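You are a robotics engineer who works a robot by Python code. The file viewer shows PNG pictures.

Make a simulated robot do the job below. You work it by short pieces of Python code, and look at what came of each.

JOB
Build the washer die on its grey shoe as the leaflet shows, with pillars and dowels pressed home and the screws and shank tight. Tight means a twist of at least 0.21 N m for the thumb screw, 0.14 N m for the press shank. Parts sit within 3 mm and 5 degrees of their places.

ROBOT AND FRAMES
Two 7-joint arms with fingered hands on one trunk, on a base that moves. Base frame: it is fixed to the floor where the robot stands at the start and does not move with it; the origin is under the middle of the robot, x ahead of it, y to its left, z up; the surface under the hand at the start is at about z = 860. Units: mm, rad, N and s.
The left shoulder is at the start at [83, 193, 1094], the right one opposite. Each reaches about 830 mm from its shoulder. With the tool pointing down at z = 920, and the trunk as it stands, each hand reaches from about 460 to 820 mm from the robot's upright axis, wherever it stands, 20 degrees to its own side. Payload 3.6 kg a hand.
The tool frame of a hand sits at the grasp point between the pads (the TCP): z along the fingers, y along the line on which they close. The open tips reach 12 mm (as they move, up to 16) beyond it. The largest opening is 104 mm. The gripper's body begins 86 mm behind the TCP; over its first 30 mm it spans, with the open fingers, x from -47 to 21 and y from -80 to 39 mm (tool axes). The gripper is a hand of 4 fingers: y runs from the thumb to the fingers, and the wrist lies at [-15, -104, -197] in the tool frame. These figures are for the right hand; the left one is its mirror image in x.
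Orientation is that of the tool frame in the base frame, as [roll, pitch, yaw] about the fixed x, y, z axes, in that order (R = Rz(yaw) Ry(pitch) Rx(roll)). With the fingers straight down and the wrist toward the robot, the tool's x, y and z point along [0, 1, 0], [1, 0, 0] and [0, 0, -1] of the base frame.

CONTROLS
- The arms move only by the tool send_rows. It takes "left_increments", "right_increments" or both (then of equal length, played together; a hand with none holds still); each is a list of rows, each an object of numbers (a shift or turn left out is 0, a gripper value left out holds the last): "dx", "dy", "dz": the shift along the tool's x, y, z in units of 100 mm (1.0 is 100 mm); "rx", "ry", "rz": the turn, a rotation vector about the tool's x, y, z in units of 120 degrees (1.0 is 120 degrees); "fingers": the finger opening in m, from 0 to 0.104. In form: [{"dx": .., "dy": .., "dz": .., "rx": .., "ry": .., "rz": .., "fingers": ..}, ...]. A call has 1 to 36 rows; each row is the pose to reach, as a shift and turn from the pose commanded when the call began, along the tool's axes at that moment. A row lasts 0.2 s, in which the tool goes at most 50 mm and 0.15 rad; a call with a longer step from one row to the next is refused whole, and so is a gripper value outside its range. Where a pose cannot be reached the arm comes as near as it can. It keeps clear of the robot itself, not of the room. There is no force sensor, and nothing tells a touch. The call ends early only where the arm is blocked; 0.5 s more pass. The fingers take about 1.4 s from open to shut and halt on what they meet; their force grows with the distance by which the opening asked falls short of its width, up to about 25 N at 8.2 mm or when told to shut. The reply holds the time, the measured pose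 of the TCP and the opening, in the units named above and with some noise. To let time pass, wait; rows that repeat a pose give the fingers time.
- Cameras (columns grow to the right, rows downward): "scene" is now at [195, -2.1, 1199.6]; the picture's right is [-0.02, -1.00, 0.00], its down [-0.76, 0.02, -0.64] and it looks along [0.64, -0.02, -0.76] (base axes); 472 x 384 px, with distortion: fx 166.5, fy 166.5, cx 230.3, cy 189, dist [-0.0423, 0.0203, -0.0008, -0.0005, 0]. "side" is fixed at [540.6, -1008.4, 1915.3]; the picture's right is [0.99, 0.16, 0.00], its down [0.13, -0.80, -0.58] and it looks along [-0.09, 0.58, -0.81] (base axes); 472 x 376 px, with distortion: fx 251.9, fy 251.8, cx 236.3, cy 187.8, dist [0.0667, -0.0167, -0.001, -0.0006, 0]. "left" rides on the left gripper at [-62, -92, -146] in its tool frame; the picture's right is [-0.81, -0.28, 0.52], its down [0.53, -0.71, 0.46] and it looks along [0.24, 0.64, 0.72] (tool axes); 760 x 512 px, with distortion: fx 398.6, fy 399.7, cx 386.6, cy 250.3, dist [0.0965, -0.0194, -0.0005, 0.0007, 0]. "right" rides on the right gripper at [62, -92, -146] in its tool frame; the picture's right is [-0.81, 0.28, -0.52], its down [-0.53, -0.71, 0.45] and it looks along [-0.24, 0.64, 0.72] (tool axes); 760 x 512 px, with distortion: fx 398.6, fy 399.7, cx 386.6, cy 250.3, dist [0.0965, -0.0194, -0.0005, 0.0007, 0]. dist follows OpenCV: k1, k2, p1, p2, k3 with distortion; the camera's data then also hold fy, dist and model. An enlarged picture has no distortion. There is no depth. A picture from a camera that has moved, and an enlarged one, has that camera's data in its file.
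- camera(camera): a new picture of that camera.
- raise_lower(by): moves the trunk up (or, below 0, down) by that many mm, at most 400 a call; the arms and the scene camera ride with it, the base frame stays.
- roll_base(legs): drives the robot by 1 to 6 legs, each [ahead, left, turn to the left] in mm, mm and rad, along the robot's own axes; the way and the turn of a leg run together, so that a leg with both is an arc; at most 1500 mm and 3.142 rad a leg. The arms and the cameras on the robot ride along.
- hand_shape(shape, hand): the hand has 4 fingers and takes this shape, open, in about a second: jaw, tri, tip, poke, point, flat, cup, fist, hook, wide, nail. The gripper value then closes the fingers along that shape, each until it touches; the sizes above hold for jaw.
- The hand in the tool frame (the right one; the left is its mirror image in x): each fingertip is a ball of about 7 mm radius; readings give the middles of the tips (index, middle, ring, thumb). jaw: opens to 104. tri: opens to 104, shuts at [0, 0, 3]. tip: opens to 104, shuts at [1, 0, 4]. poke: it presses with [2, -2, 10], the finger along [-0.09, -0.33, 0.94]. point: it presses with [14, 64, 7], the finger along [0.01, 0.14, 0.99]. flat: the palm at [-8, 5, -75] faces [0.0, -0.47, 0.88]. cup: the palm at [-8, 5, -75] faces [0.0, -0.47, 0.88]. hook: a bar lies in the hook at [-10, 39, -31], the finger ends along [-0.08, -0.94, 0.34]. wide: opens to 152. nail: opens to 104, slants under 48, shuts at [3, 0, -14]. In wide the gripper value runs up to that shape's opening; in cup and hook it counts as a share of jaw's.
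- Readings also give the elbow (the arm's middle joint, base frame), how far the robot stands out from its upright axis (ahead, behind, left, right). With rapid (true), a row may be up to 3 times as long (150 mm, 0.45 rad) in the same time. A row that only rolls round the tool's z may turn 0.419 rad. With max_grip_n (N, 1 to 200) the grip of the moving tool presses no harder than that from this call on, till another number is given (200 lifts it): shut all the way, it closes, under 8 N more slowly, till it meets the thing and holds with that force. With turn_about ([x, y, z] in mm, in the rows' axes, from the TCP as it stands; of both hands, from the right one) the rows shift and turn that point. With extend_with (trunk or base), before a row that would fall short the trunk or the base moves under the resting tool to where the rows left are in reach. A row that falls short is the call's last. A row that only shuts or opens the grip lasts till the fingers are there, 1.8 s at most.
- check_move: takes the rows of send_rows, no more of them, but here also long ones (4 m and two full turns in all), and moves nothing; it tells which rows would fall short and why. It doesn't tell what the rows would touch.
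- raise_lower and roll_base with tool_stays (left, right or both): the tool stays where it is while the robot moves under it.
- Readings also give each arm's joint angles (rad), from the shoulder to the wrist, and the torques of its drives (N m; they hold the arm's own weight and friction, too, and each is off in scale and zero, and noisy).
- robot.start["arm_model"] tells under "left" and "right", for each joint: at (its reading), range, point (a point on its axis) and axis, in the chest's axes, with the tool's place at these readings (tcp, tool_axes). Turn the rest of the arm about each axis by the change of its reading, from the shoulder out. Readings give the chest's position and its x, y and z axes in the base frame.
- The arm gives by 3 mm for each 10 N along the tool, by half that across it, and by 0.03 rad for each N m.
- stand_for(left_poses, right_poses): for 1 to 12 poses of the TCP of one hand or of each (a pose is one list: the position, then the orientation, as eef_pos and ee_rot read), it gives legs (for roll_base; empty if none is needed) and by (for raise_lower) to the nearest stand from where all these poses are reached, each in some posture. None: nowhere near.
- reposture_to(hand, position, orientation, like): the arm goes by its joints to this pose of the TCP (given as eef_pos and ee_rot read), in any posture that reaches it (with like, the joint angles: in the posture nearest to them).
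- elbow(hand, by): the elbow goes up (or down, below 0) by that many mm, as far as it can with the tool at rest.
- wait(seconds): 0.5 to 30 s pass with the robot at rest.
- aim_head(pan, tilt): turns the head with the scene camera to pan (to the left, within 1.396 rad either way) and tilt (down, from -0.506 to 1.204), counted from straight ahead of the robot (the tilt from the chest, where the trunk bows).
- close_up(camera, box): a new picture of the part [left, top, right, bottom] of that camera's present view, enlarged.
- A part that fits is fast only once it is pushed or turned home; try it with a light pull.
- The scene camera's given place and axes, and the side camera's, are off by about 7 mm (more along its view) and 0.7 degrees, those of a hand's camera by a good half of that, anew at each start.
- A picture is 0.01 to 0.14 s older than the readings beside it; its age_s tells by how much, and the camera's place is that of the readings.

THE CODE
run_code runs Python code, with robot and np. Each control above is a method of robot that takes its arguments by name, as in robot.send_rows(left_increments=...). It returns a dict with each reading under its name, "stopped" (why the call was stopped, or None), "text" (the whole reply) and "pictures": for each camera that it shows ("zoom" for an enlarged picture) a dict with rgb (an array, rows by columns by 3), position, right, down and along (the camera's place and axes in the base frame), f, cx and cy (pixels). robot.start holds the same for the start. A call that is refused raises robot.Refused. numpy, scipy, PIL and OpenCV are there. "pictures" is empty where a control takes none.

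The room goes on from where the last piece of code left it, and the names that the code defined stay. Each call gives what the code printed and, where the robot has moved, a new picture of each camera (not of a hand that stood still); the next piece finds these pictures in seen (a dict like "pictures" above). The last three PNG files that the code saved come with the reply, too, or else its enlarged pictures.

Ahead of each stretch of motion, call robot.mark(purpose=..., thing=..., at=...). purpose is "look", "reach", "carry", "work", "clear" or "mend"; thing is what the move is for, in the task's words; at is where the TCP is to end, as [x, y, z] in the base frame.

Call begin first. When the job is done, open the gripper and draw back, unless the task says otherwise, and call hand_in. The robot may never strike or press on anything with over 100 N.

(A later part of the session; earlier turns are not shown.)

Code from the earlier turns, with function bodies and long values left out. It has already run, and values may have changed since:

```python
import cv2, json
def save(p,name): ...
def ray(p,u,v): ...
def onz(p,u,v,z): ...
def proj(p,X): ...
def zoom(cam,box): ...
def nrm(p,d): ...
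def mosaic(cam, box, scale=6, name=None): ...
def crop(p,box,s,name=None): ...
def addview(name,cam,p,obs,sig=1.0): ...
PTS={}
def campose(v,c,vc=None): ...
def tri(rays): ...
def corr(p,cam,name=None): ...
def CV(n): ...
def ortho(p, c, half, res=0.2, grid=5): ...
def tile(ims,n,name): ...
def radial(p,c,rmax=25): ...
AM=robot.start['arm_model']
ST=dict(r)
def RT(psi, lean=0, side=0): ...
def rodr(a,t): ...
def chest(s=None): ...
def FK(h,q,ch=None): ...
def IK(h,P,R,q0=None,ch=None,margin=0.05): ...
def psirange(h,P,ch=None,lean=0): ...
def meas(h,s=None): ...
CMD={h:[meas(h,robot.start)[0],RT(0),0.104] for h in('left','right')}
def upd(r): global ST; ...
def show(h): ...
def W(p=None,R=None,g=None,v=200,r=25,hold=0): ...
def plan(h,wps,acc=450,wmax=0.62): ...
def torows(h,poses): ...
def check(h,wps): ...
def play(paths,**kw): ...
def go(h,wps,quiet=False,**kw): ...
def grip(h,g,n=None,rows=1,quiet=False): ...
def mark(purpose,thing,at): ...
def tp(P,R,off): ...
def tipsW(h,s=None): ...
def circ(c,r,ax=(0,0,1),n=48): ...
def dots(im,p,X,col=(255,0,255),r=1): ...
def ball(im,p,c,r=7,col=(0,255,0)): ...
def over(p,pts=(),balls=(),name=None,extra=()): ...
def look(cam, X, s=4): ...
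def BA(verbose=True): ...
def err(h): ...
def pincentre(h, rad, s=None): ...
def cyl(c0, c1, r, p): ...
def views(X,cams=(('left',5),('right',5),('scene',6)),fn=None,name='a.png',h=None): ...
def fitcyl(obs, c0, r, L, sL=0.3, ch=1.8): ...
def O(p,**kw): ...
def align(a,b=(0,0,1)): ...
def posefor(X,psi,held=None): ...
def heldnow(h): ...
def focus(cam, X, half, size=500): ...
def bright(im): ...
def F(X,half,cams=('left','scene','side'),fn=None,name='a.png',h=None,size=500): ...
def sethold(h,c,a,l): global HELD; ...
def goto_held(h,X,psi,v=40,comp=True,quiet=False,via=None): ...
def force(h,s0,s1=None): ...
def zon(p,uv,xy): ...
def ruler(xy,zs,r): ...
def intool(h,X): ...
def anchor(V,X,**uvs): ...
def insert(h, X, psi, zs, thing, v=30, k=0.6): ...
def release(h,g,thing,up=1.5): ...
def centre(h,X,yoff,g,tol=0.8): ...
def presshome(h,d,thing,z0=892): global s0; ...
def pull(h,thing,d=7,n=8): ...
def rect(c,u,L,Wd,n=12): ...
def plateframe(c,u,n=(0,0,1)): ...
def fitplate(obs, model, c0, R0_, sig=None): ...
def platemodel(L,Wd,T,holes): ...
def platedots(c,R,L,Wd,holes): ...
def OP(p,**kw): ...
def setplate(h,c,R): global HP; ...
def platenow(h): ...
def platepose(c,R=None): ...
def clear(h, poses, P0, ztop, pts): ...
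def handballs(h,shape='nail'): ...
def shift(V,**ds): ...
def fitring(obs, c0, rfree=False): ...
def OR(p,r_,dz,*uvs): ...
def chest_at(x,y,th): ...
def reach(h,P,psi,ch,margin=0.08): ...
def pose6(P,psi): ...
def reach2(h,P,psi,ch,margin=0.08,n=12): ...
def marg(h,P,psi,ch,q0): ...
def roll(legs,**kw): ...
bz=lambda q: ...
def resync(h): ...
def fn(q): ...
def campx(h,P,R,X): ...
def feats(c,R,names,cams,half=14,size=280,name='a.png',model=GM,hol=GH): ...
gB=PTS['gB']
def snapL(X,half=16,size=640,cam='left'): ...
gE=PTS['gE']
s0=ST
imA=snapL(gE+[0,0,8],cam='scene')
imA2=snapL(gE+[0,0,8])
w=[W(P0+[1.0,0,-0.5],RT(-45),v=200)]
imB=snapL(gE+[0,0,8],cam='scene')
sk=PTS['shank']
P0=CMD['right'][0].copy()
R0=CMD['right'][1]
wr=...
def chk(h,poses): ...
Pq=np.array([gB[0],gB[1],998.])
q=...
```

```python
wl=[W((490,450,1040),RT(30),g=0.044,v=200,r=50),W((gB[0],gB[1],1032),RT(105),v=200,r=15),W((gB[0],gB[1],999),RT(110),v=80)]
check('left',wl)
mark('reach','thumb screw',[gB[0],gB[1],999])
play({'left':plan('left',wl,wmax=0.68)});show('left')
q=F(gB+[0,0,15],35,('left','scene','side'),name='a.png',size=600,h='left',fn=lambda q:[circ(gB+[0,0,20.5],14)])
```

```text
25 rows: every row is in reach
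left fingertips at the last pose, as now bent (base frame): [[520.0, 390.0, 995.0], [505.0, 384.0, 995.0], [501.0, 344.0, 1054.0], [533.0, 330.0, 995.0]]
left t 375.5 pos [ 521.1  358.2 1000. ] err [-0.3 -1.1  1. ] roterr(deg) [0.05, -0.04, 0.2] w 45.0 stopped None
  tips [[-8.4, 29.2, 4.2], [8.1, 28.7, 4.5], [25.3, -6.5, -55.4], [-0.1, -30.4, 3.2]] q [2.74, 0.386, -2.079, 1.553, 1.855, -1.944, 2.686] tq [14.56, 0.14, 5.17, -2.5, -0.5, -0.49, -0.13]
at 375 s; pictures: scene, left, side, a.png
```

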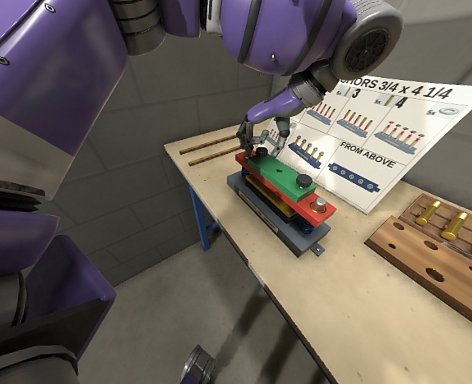

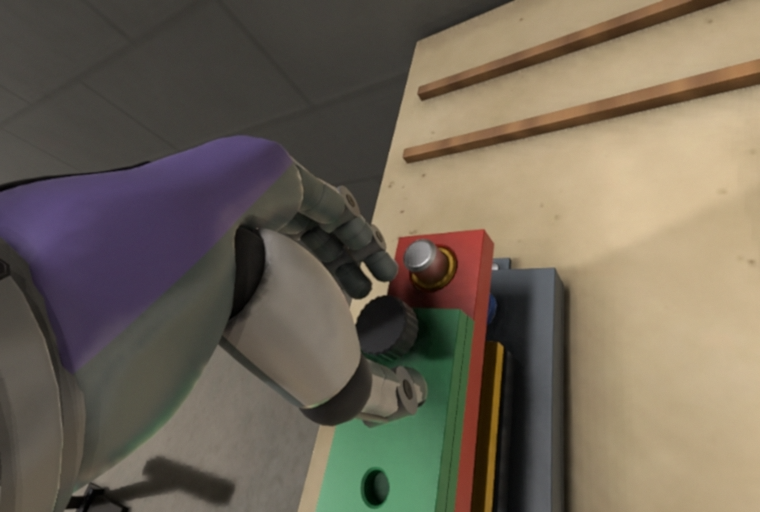

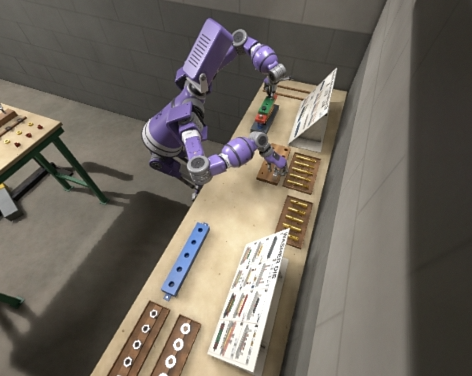

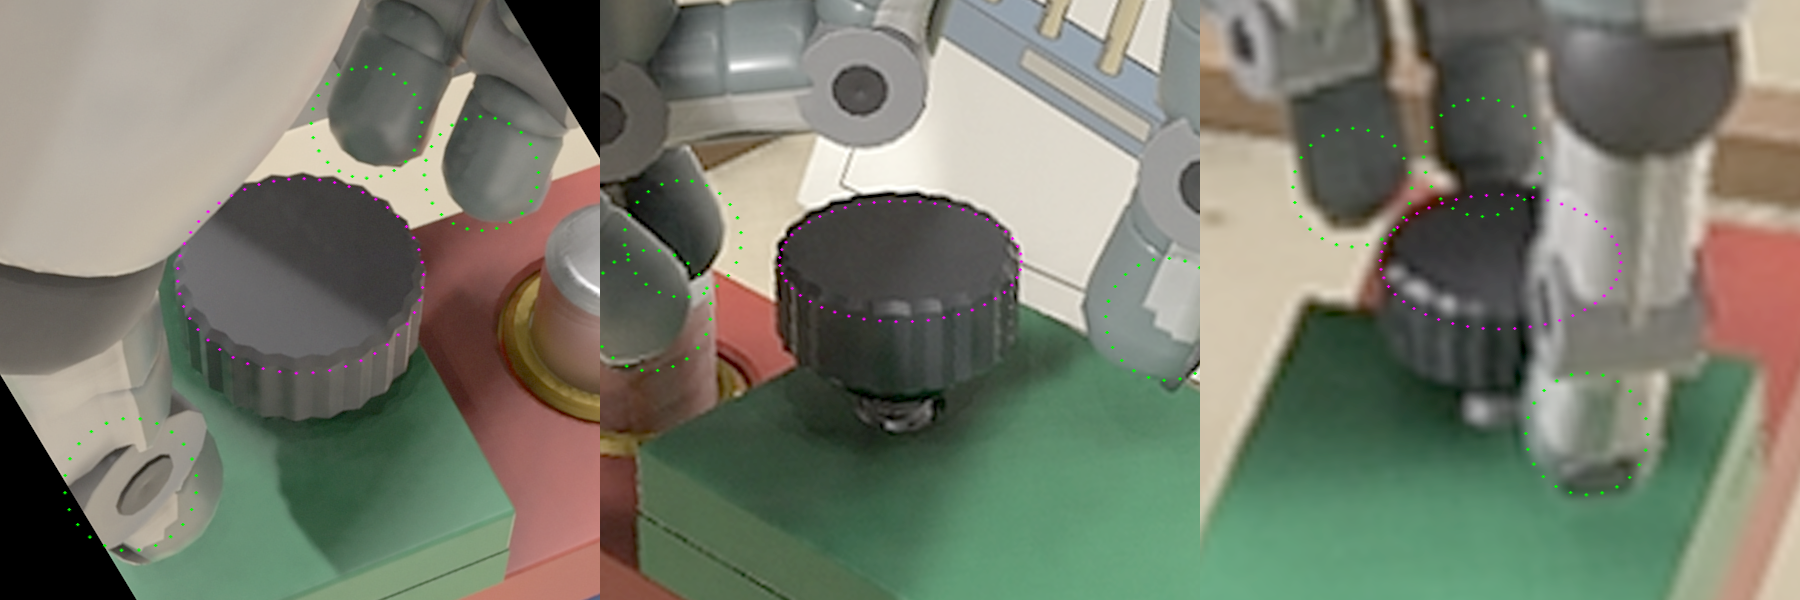

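```python
PSIL={'left':110.}
def profile(D,step):
    # eased angles from 0 to D, at most 'step' a row
    n=int(np.ceil(abs(D)/step+1.6));v=np.minimum(1,np.minimum(np.arange(1,n+1),np.arange(n,0,-1))/2.4);return np.cumsum(v)/v.sum()*D
def spin(h,to,dz=0,step=15,pre=None,gpar=None,n=None,dxy=(0,0)):
    # roll the tool about its z to heading 'to'; dz = change of height; pre = finger value set first (own row); gpar = finger value set on the way
    P0,R0_,g0=CMD[h];D=to-PSIL[h];rows=[];g=g0
    if pre is not None: rows.append(dict(fingers=float(pre)));g=pre
    if gpar is not None: g=gpar
    dP=R0_.T@np.array([dxy[0],dxy[1],dz])/100
    for a in profile(D,step):
        f=a/D;row=dict(dx=float(dP[0]*f),dy=float(dP[1]*f),dz=float(dP[2]*f),rz=float(-a/120))
        if pre is not None or gpar is not None: row['fingers']=float(g)
        rows.append(row)
    r=upd(robot.send_rows(**{h+'_increments':rows},**({'max_grip_n':n} if n else {})))
    CMD[h]=[P0+[dxy[0],dxy[1],dz],RT(to),g];PSIL[h]=to
    if r['stopped']: print('STOPPED',r['stopped'],r['text'][:500])
    return r
print(np.round(np.diff(np.r_[0,profile(-260,15)]),1))
def gap(X,name='a.png',cams=('scene','side'),half=22,size=600):
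    ims=[]
    for cam in cams:
        q=focus(cam,X+[0,0,10],half,size);im=bright(q['rgb']);dots(im,q,circ(X+[0,0,15.5],14),r=0.8);ims.append(im)
    tile(ims,len(ims),name)
mark('work','thumb screw',[gB[0],gB[1],998])
t0=ST['t'];spin('left',-150,dz=-1.4,pre=0.010,n=10);show('left');print(ST['t']-t0)
gap(gB,cams=('scene','side','left'))
```

```text
[ -6.2 -12.4 -14.9 -14.9 -14.9 -14.9 -14.9 -14.9 -14.9 -14.9 -14.9 -14.9 -14.9 -14.9 -14.9 -14.9 -14.9 -12.4  -6.2]
left t 380.6 pos [522.1 358.7 997.5] err [ 0.7 -0.6 -0.1] roterr(deg) [-0.56, 0.05, 0.3] w 21.1 stopped None
  tips [[-8.5, 15.7, 3.9], [8.6, 16.1, 4.0], [25.2, -3.6, -65.5], [-1.5, -18.5, 2.0]] q [2.464, 0.489, -1.826, 1.042, 2.403, -2.009, -2.131] tq [16.86, -1.25, 5.36, -2.11, -0.1, 0.4, -0.21]
5.100000000000023
at 381 s; pictures: scene, left, side, a.png
```

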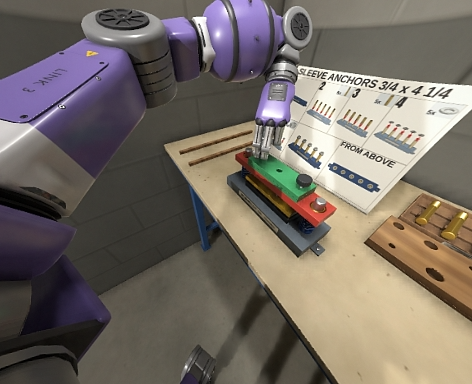

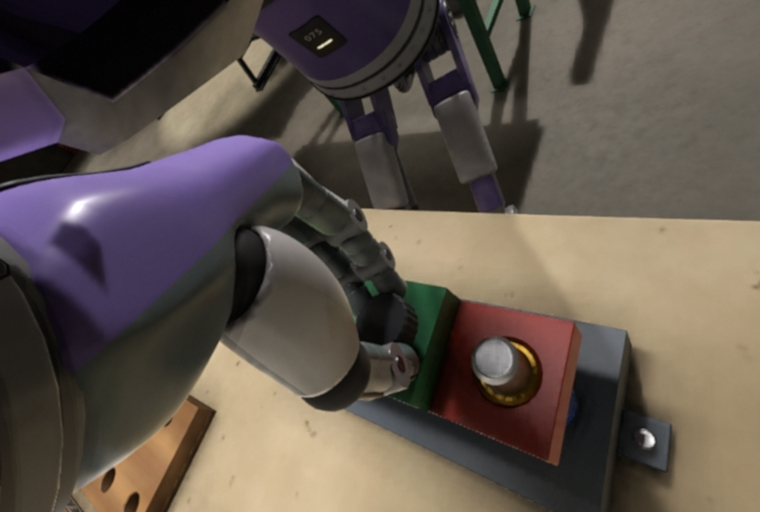

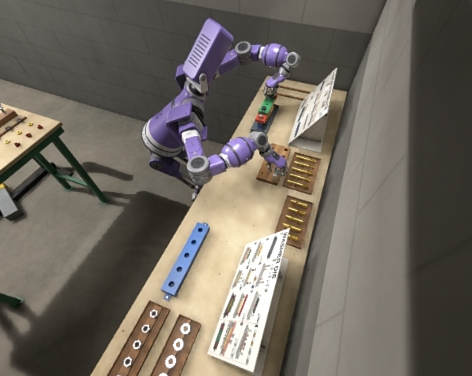

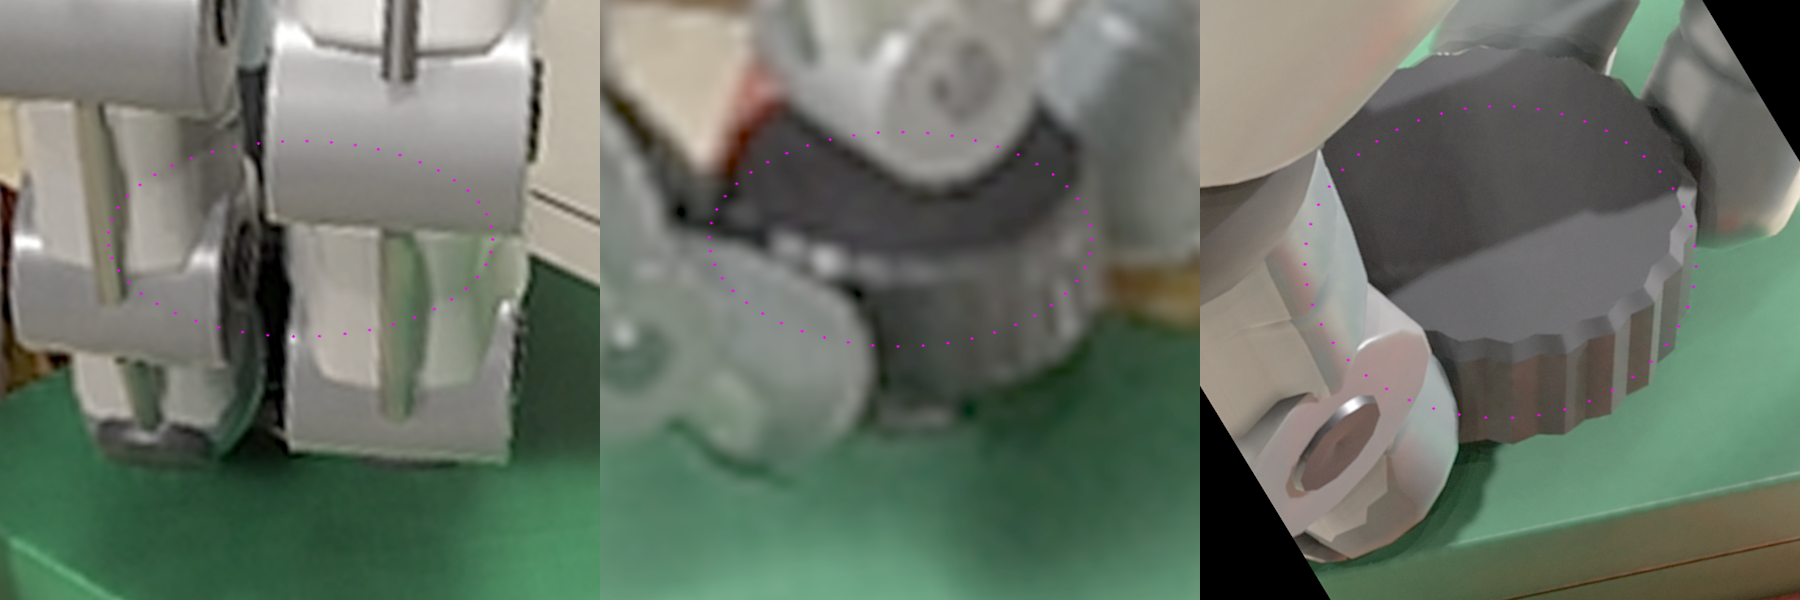

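```python
mark('reach','thumb screw',[gB[0],gB[1],997.5])
t0=ST['t'];spin('left',110,pre=0.042,step=21);show('left');print(ST['t']-t0)
imD=snapL(gB+[0,0,10],20,cam='scene');tile([imD,snapL(gB+[0,0,10],20,cam='side'),snapL(gB+[0,0,10],20,cam='left')],3,'a.png')
```

```text
left t 384.9 pos [522.4 358.5 997. ] err [ 1.  -0.8 -0.6] roterr(deg) [0.12, -0.08, 0.03] w 42.3 stopped None
  tips [[-9.0, 28.3, 4.3], [8.5, 28.5, 3.5], [24.7, -7.9, -55.9], [-1.4, -28.9, 2.6]] q [2.721, 0.393, -2.053, 1.555, 1.838, -1.96, 2.693] tq [14.47, 0.15, 5.01, -3.13, -0.36, -0.45, -0.08]
4.2999999999999545
at 385 s; pictures: scene, left, side, a.png
```

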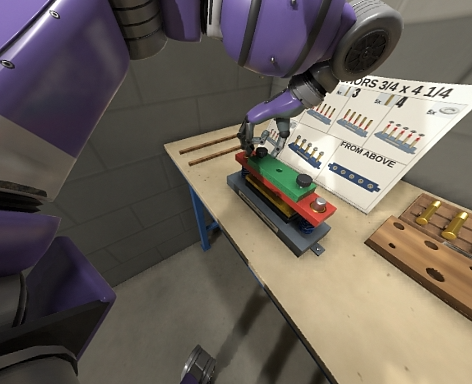

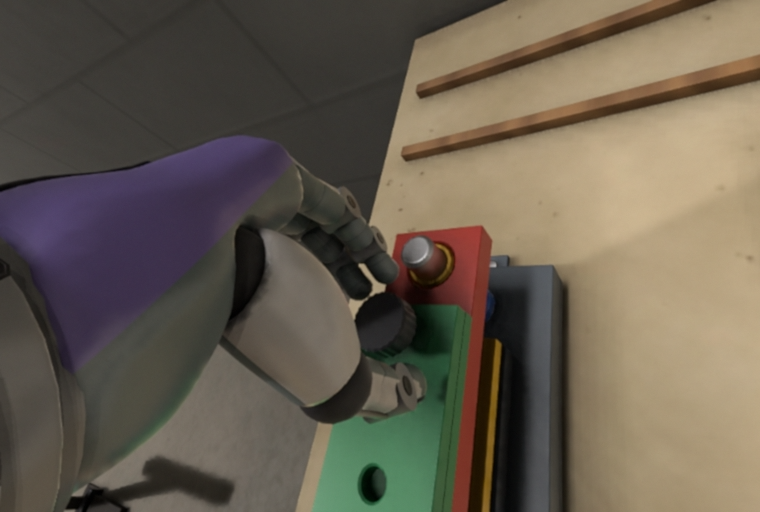

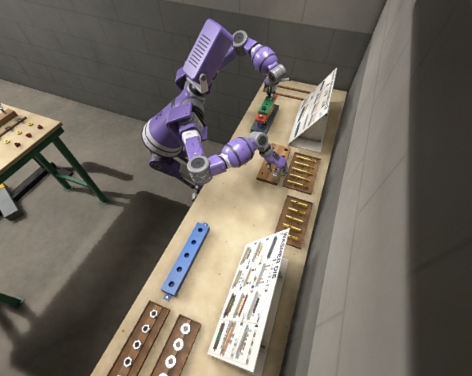

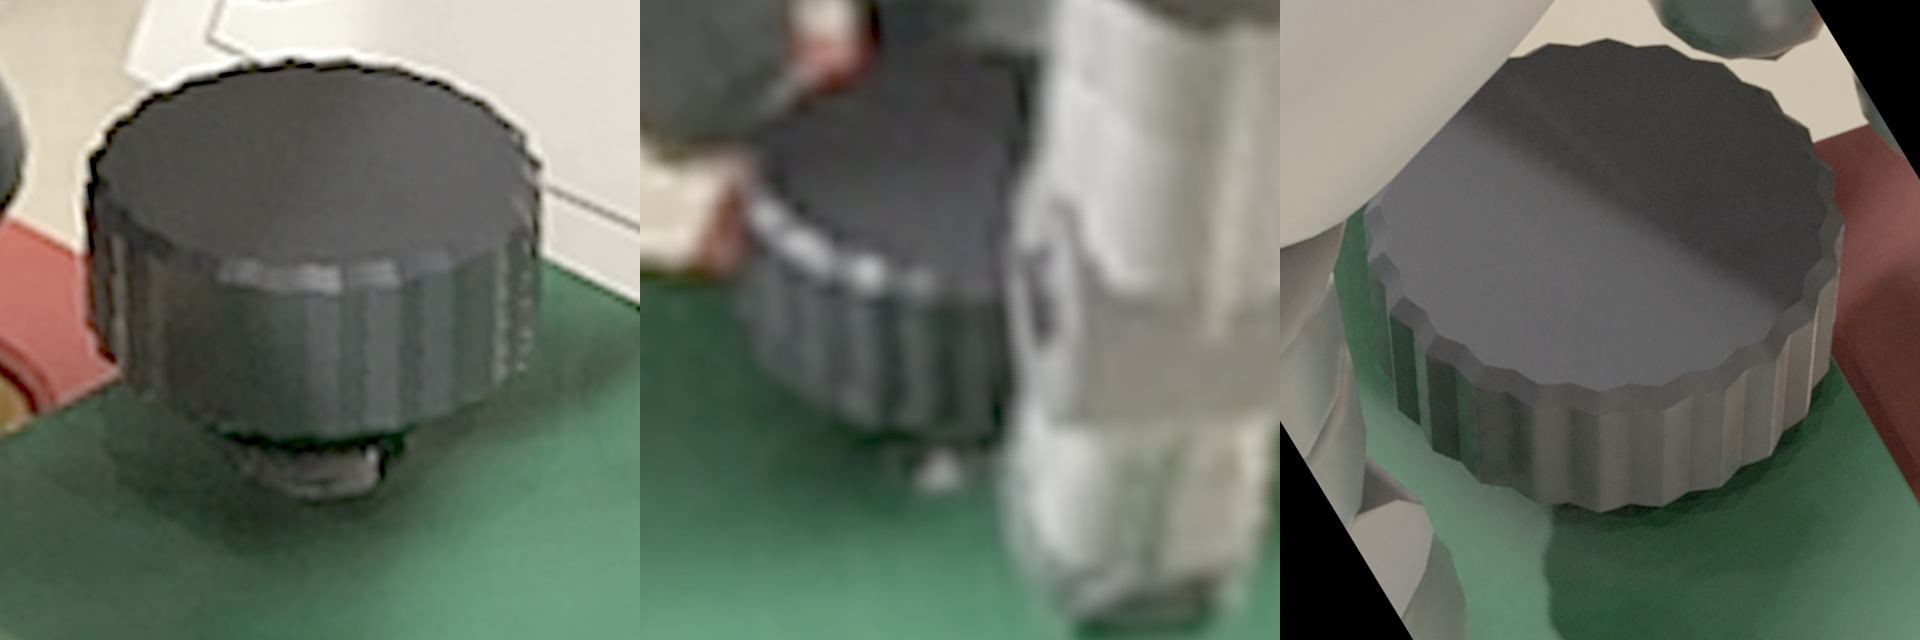

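```python
def farEdge(X,cam='scene'):
    q=focus(cam,X+[0,0,10],20,640);g=cv2.GaussianBlur(q['rgb'].astype(np.float32).mean(2),(0,0),1.5)
    ys=[]
    for x in range(270,370,4):
        col=g[15:200,x];d=np.diff(col);k=int(np.argmin(d));w=np.maximum(0,-d[max(0,k-4):k+5]);ys.append(15.5+(np.arange(max(0,k-4),k+5)[:len(w)]*w).sum()/w.sum())
    return float(np.median(ys)),q
yB=[farEdge(gB)[0]];print(yB)
for i in range(2):
    mark('work','thumb screw',[gB[0],gB[1],CMD['left'][0][2]-1])
    spin('left',-145,dz=-1.0,pre=0.010,n=10);show('left')
    mark('reach','thumb screw',CMD['left'][0])
    spin('left',110,pre=0.042,step=21);show('left')
    yB.append(farEdge(gB)[0]);print(yB)
imD=snapL(gB+[0,0,10],20,cam='scene');tile([imD,snapL(gB+[0,0,10],20,cam='side'),snapL(gB+[0,0,10],20,cam='left')],3,'a.png')
```

```text
[59.29542268314932]
left t 390.0 pos [521.6 359.6 996.2] err [ 0.2  0.3 -0.4] roterr(deg) [0.09, -0.12, 0.17] w 20.7 stopped None
  tips [[-8.8, 16.4, 3.9], [9.4, 17.4, 3.5], [24.7, -3.9, -67.0], [-0.5, -19.6, 2.8]] q [2.402, 0.527, -1.691, 1.07, 2.337, -2.005, -2.005] tq [17.42, -1.85, 5.79, -1.69, 0.31, 0.31, -0.19]
left t 394.5 pos [521.9 359.1 996.6] err [ 0.5 -0.2  0. ] roterr(deg) [-0.09, -0.03, 0.03] w 41.8 stopped None
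  tips [[-9.0, 27.8, 3.7], [8.8, 28.7, 4.5], [25.7, -7.0, -56.1], [-0.3, -28.5, 2.6]] q [2.712, 0.398, -2.047, 1.557, 1.833, -1.962, 2.698] tq [14.41, -0.92, 5.25, -2.56, -0.49, -0.71, -0.14]
[59.29542268314932, 69.45014929206738]
left t 399.6 pos [521.7 359.1 995.7] err [ 0.3 -0.2  0.1] roterr(deg) [-0.29, -0.09, 0.11] w 18.9 stopped None
  tips [[-9.5, 15.7, 4.4], [9.7, 16.9, 3.9], [25.1, -3.9, -65.7], [0.3, -19.4, 3.2]] q [2.417, 0.527, -1.705, 1.068, 2.353, -2.007, -2.009] tq [16.45, -0.98, 5.43, -1.38, 0.18, -0.37, -0.06]
left t 404.1 pos [522.5 359.6 995.5] err [ 1.1  0.3 -0.1] roterr(deg) [0.17, 0.31, 0.14] w 40.6 stopped None
  tips [[-8.8, 28.6, 3.8], [9.1, 28.4, 4.4], [25.4, -6.9, -54.6], [-0.4, -28.6, 3.7]] q [2.709, 0.396, -2.042, 1.555, 1.829, -1.969, 2.697] tq [14.4, -0.03, 5.15, -2.25, -0.5, -0.67, -0.13]
[59.29542268314932, 69.45014929206738, 81.67106526509815]
at 404 s; pictures: scene, side, a.png
```

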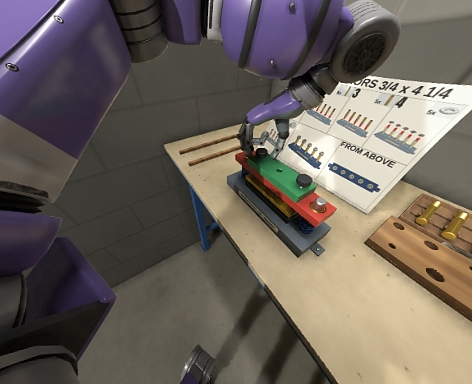

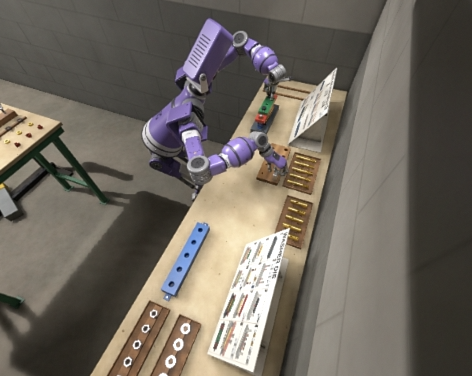

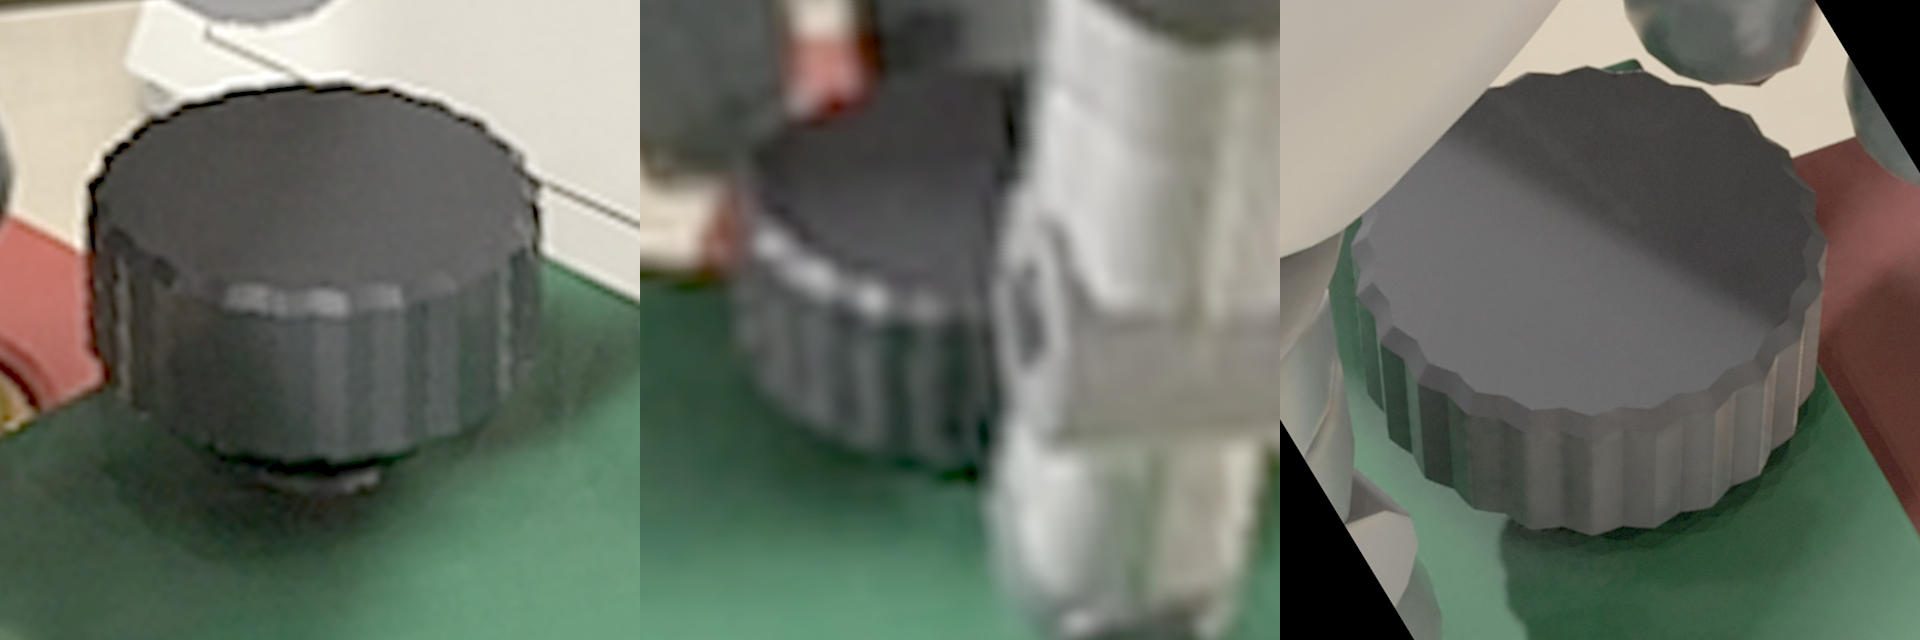

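```python
for i in range(2):
    mark('work','thumb screw',[gB[0],gB[1],CMD['left'][0][2]-0.8])
    spin('left',-145,dz=-0.8,pre=0.010,n=10);show('left')
    mark('reach','thumb screw',CMD['left'][0])
    spin('left',110,pre=0.042,step=21);show('left')
    yB.append(farEdge(gB)[0]);print(np.round(yB,1))
    if yB[-1]-yB[-2]<6: break
imD=snapL(gB+[0,0,10],20,cam='scene');tile([imD,snapL(gB+[0,0,10],20,cam='side'),snapL(gB+[0,0,10],20,cam='left')],3,'a.png')
```

```text
left t 409.2 pos [522.3 358.4 995.5] err [ 0.9 -0.9  0.7] roterr(deg) [-0.48, -0.01, -0.0] w 19.3 stopped None
  tips [[-9.5, 17.5, 4.3], [8.4, 16.9, 3.8], [25.0, -3.6, -66.3], [0.9, -18.2, 3.4]] q [2.396, 0.525, -1.688, 1.059, 2.34, -2.011, -2.012] tq [16.52, -1.73, 4.9, -1.5, 0.31, 0.2, -0.17]
left t 413.7 pos [522.2 358.  995.2] err [ 0.8 -1.3  0.4] roterr(deg) [0.21, 0.02, 0.37] w 41.2 stopped None
  tips [[-8.0, 27.4, 4.0], [8.1, 27.8, 4.0], [24.6, -7.4, -54.5], [0.1, -29.0, 2.6]] q [2.702, 0.401, -2.033, 1.56, 1.822, -1.97, 2.707] tq [15.11, -0.37, 5.37, -2.48, -0.52, -0.69, -0.09]
[59.3 69.5 81.7 91.8]
left t 418.8 pos [521.4 359.1 994.5] err [ 0.  -0.2  0.5] roterr(deg) [-0.31, 0.24, 0.11] w 20.2 stopped None
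  tips [[-9.2, 16.2, 4.3], [7.7, 17.0, 4.1], [24.7, -4.3, -65.9], [0.2, -18.9, 2.8]] q [2.393, 0.525, -1.682, 1.059, 2.335, -2.014, -2.007] tq [17.32, -1.35, 5.64, -0.78, 0.25, -0.12, -0.09]
left t 423.4 pos [521.8 359.2 994. ] err [ 0.4 -0.1 -0. ] roterr(deg) [-0.07, -0.09, 0.09] w 42.1 stopped None
  tips [[-9.2, 27.8, 3.3], [8.7, 28.4, 4.4], [25.3, -7.6, -55.7], [-0.2, -29.1, 3.5]] q [2.716, 0.396, -2.049, 1.557, 1.834, -1.958, 2.697] tq [14.8, -0.98, 5.46, -2.58, -0.31, -0.64, -0.07]
[ 59.3  69.5  81.7  91.8 106.5]
at 423 s; pictures: scene, side, a.png
```

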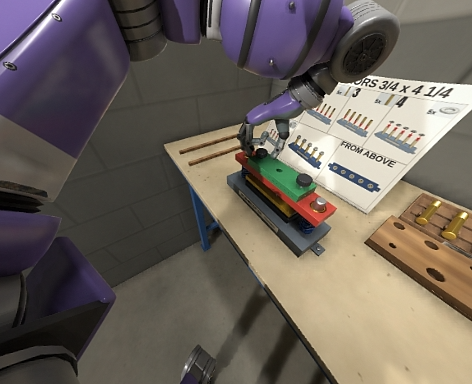

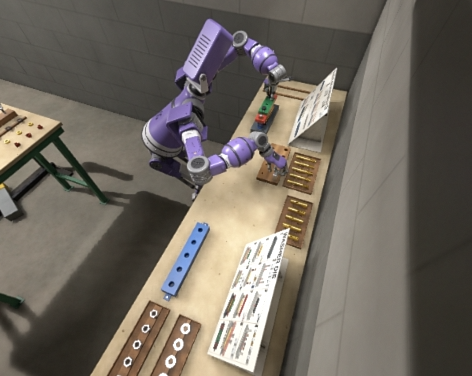

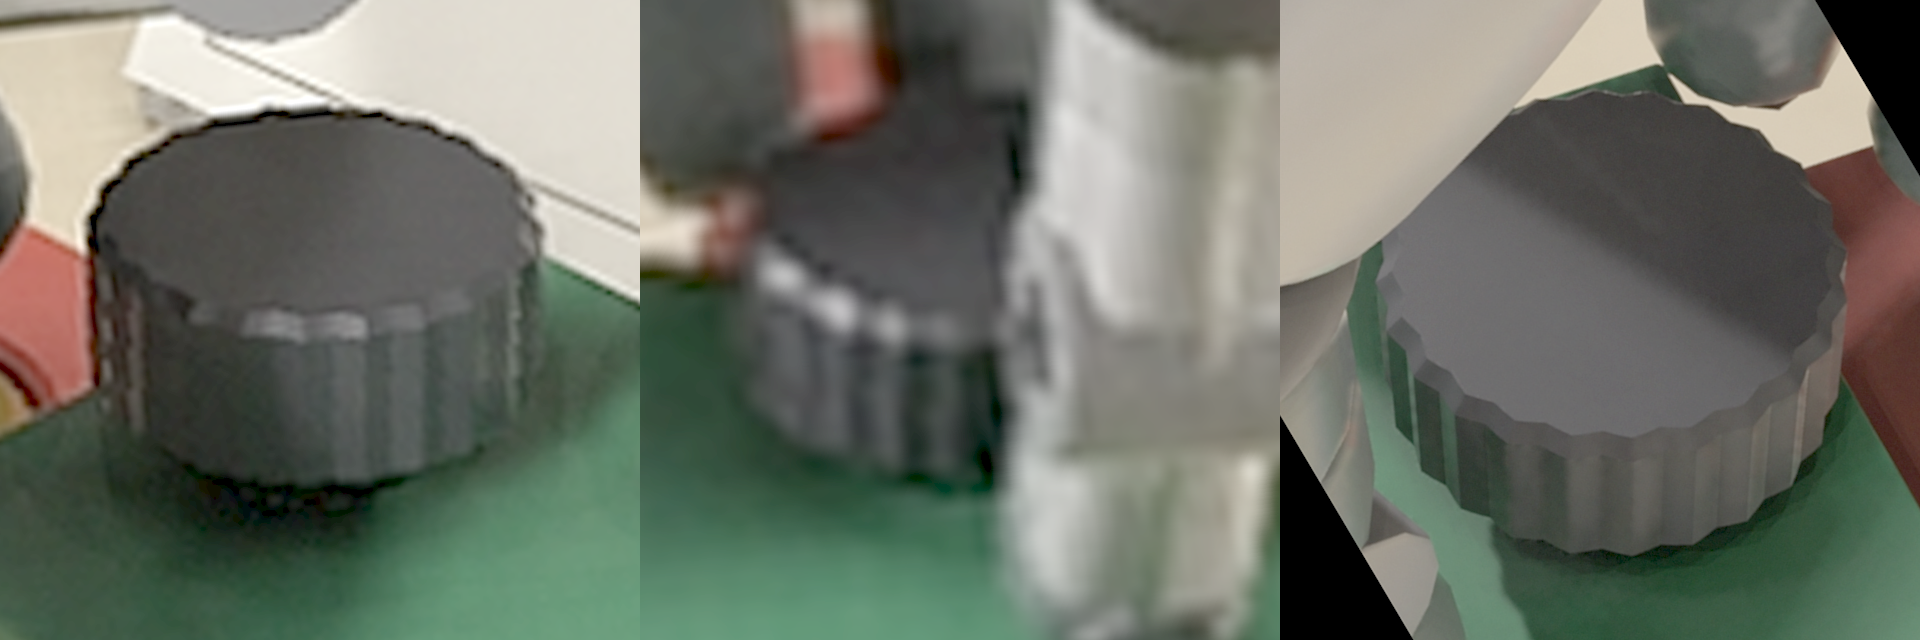

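```python
def knob(h='left',size=450):
    p=zoom(h,[300,260,460,368+.0]) if h=='left' else zoom(h,[300,260,460,368.])
    return cv2.resize(bright(p['rgb']),(size*760//512,size))
def wrench(h,s0,s1=None):
    s1=s1 or ST;J=FK(h,s1[h+'_joint angles'],chest(s1))[2].copy();J[:3]/=1000
    dt=np.array(s1[h+'_joint torques'])-np.array(s0[h+'_joint torques'])
    return np.linalg.lstsq(J.T,dt,rcond=None)[0]
mark('work','thumb screw',[gB[0],gB[1],993.4])
grip('left',0.0,25);KN=[knob()];SS=[ST]
spin('left',-27.5,dz=-0.4,step=14);show('left');KN.append(knob());SS.append(ST)
tile(KN,2,'a.png')
```

```text
left t 424.7 pos [521.8 359.1 993.5] err [ 0.4 -0.2 -0.5] roterr(deg) [-0.07, -0.09, 0.09] w 23.3 stopped None
  tips [[-8.5, 17.6, 4.1], [8.6, 17.5, 3.6], [25.3, -7.6, -55.7], [-0.7, -20.3, 3.3]] q [2.714, 0.396, -2.049, 1.557, 1.833, -1.958, 2.697] tq [14.88, -0.7, 4.98, -2.31, -0.43, -0.53, -0.04]
left t 427.5 pos [521.1 359.9 992.4] err [-0.3  0.6 -1.2] roterr(deg) [0.6, -0.21, 0.01] w 14.1 stopped None
  tips [[-8.3, 12.9, 2.8], [7.6, 11.8, 2.8], [25.0, -4.4, -65.8], [-3.1, -14.5, 2.6]] q [2.525, 1.075, -1.691, 1.977, 1.637, -1.07, 0.279] tq [11.34, -2.93, 7.34, -1.9, -0.5, 1.16, -0.13]
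at 428 s; pictures: scene, left, side, a.png
```

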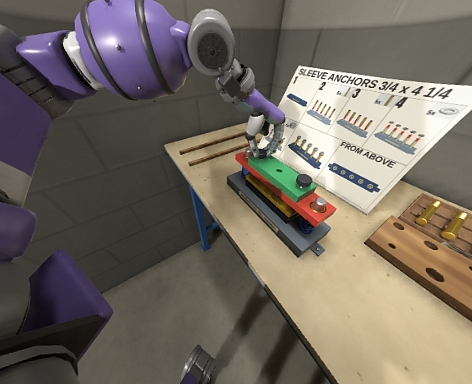

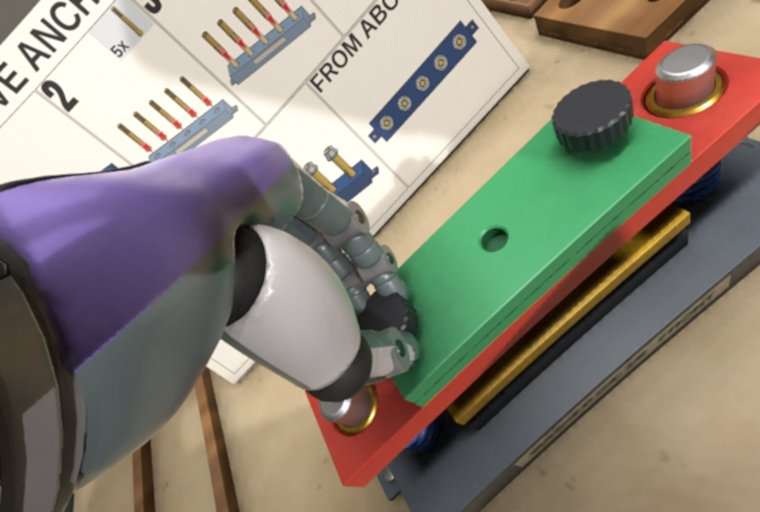

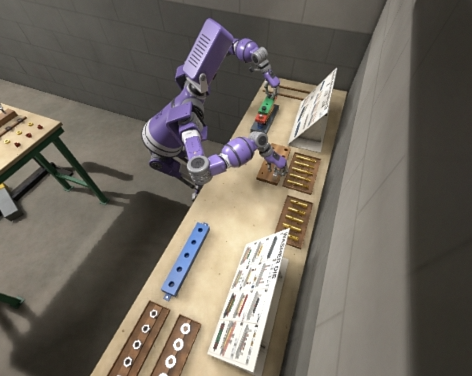

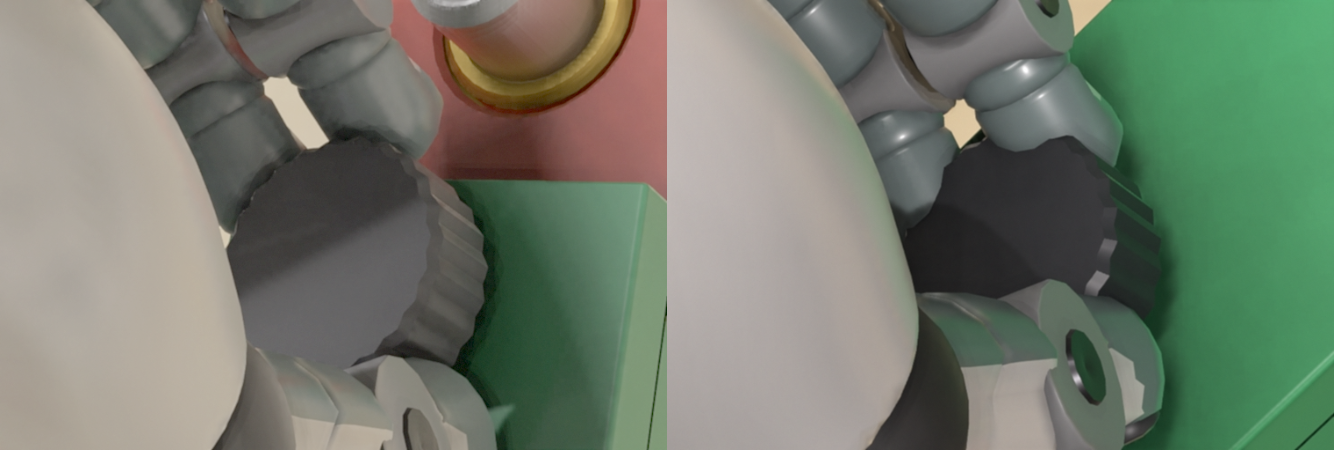

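```python
scA=snapL(gB+[0,0,10],20,cam='scene')
spin('left',-65,dz=-0.1,step=10);show('left');KN.append(knob());SS.append(ST)
print(np.round(wrench('left',SS[-2]),2))
tile(KN[-2:],2,'a.png');tile([scA,snapL(gB+[0,0,10],20,cam='scene'),snapL(gB+[0,0,10],20,cam='side')],3,'b.png')
```

```text
left t 429.2 pos [522.3 360.9 993.7] err [0.9 1.6 0.2] roterr(deg) [-0.29, -0.01, 0.38] w 13.0 stopped None
  tips [[-8.3, 12.9, 2.8], [7.6, 11.8, 2.8], [25.0, -4.4, -65.8], [-3.1, -14.5, 2.6]] q [2.384, 0.993, -1.573, 1.682, 2.098, -1.215, -0.641] tq [12.78, -3.51, 7.71, -0.17, 0.88, 0.87, -0.17]
[-6.2 -2.4  3.   0.1 -0.3  0. ]
at 429 s; pictures: scene, left, side, a.png, b.png
```

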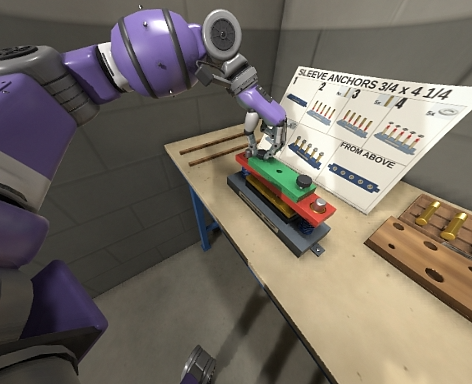

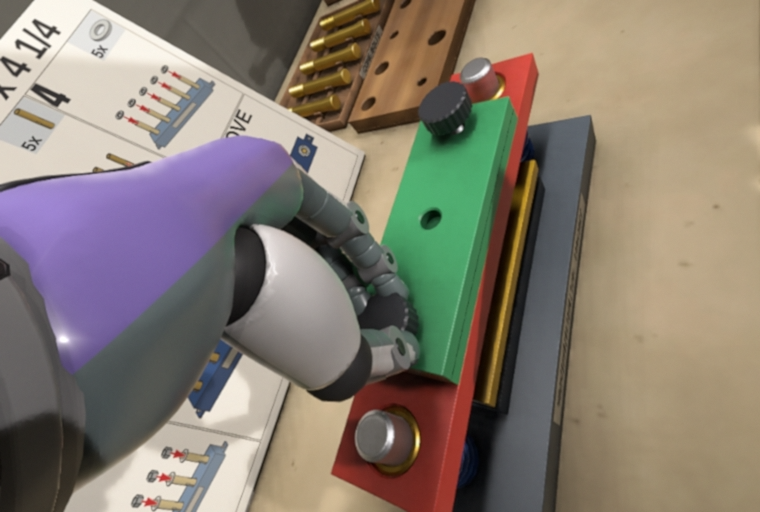

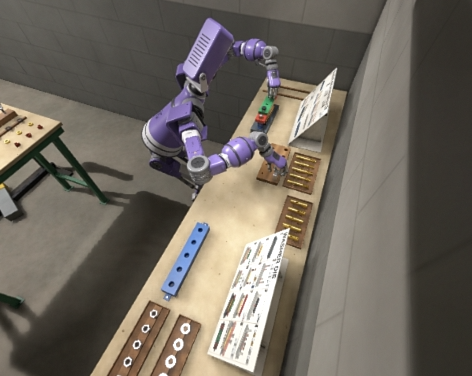

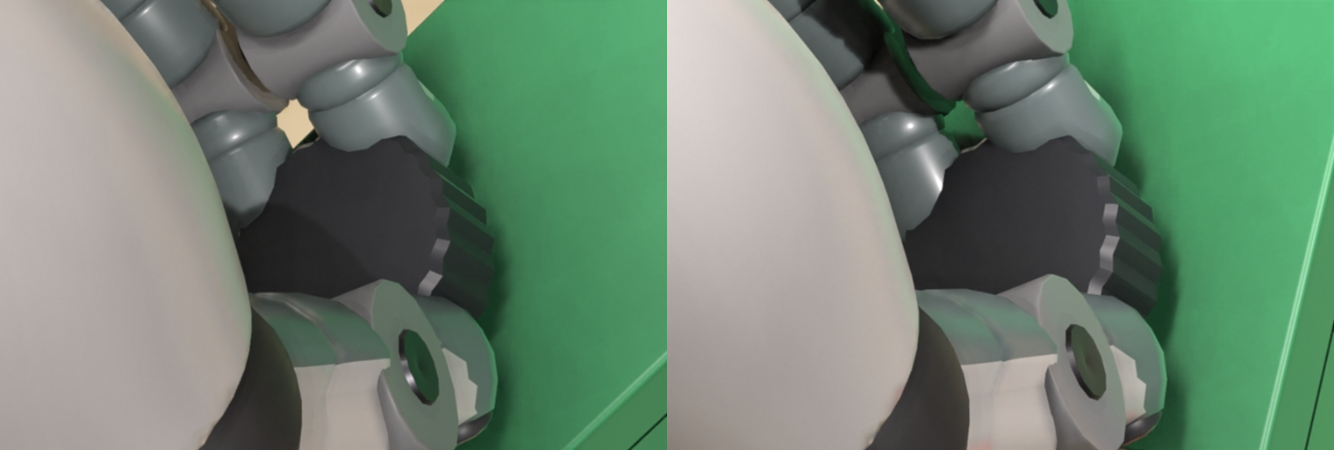

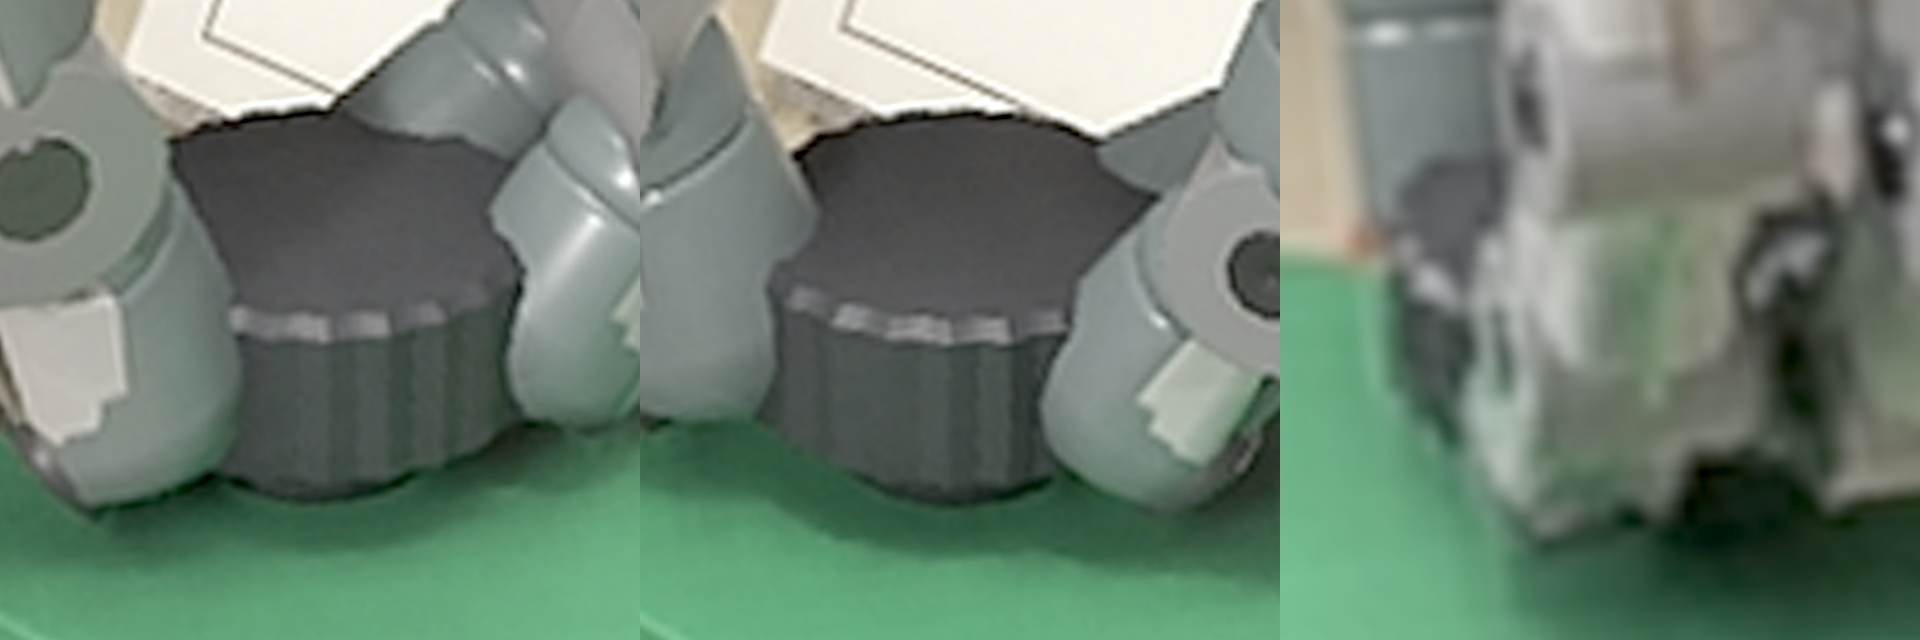

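```python
scA=snapL(gB+[0,0,10],20,cam='scene')
spin('left',-102.5,dz=-0.1,step=10);show('left');KN.append(knob());SS.append(ST)
print(np.round(wrench('left',SS[-2]),2))
tile(KN[-2:],2,'a.png');tile([scA,snapL(gB+[0,0,10],20,cam='scene'),snapL(gB+[0,0,10],20,cam='side')],3,'b.png')
```

```text
left t 430.7 pos [522.8 360.8 993.3] err [ 1.4  1.5 -0.1] roterr(deg) [-0.24, -0.12, 0.64] w 12.9 stopped None
  tips [[-9.4, 13.7, 3.4], [9.4, 11.1, 2.5], [25.0, -4.4, -65.8], [-5.8, -12.8, 1.9]] q [2.325, 0.785, -1.513, 1.349, 2.286, -1.616, -1.299] tq [14.82, -2.98, 6.57, 0.5, 1.16, -0.3, -0.29]
[-4.   1.6  3.8  1.   0.2 -0.2]
at 431 s; pictures: scene, left, side, a.png, b.png
```

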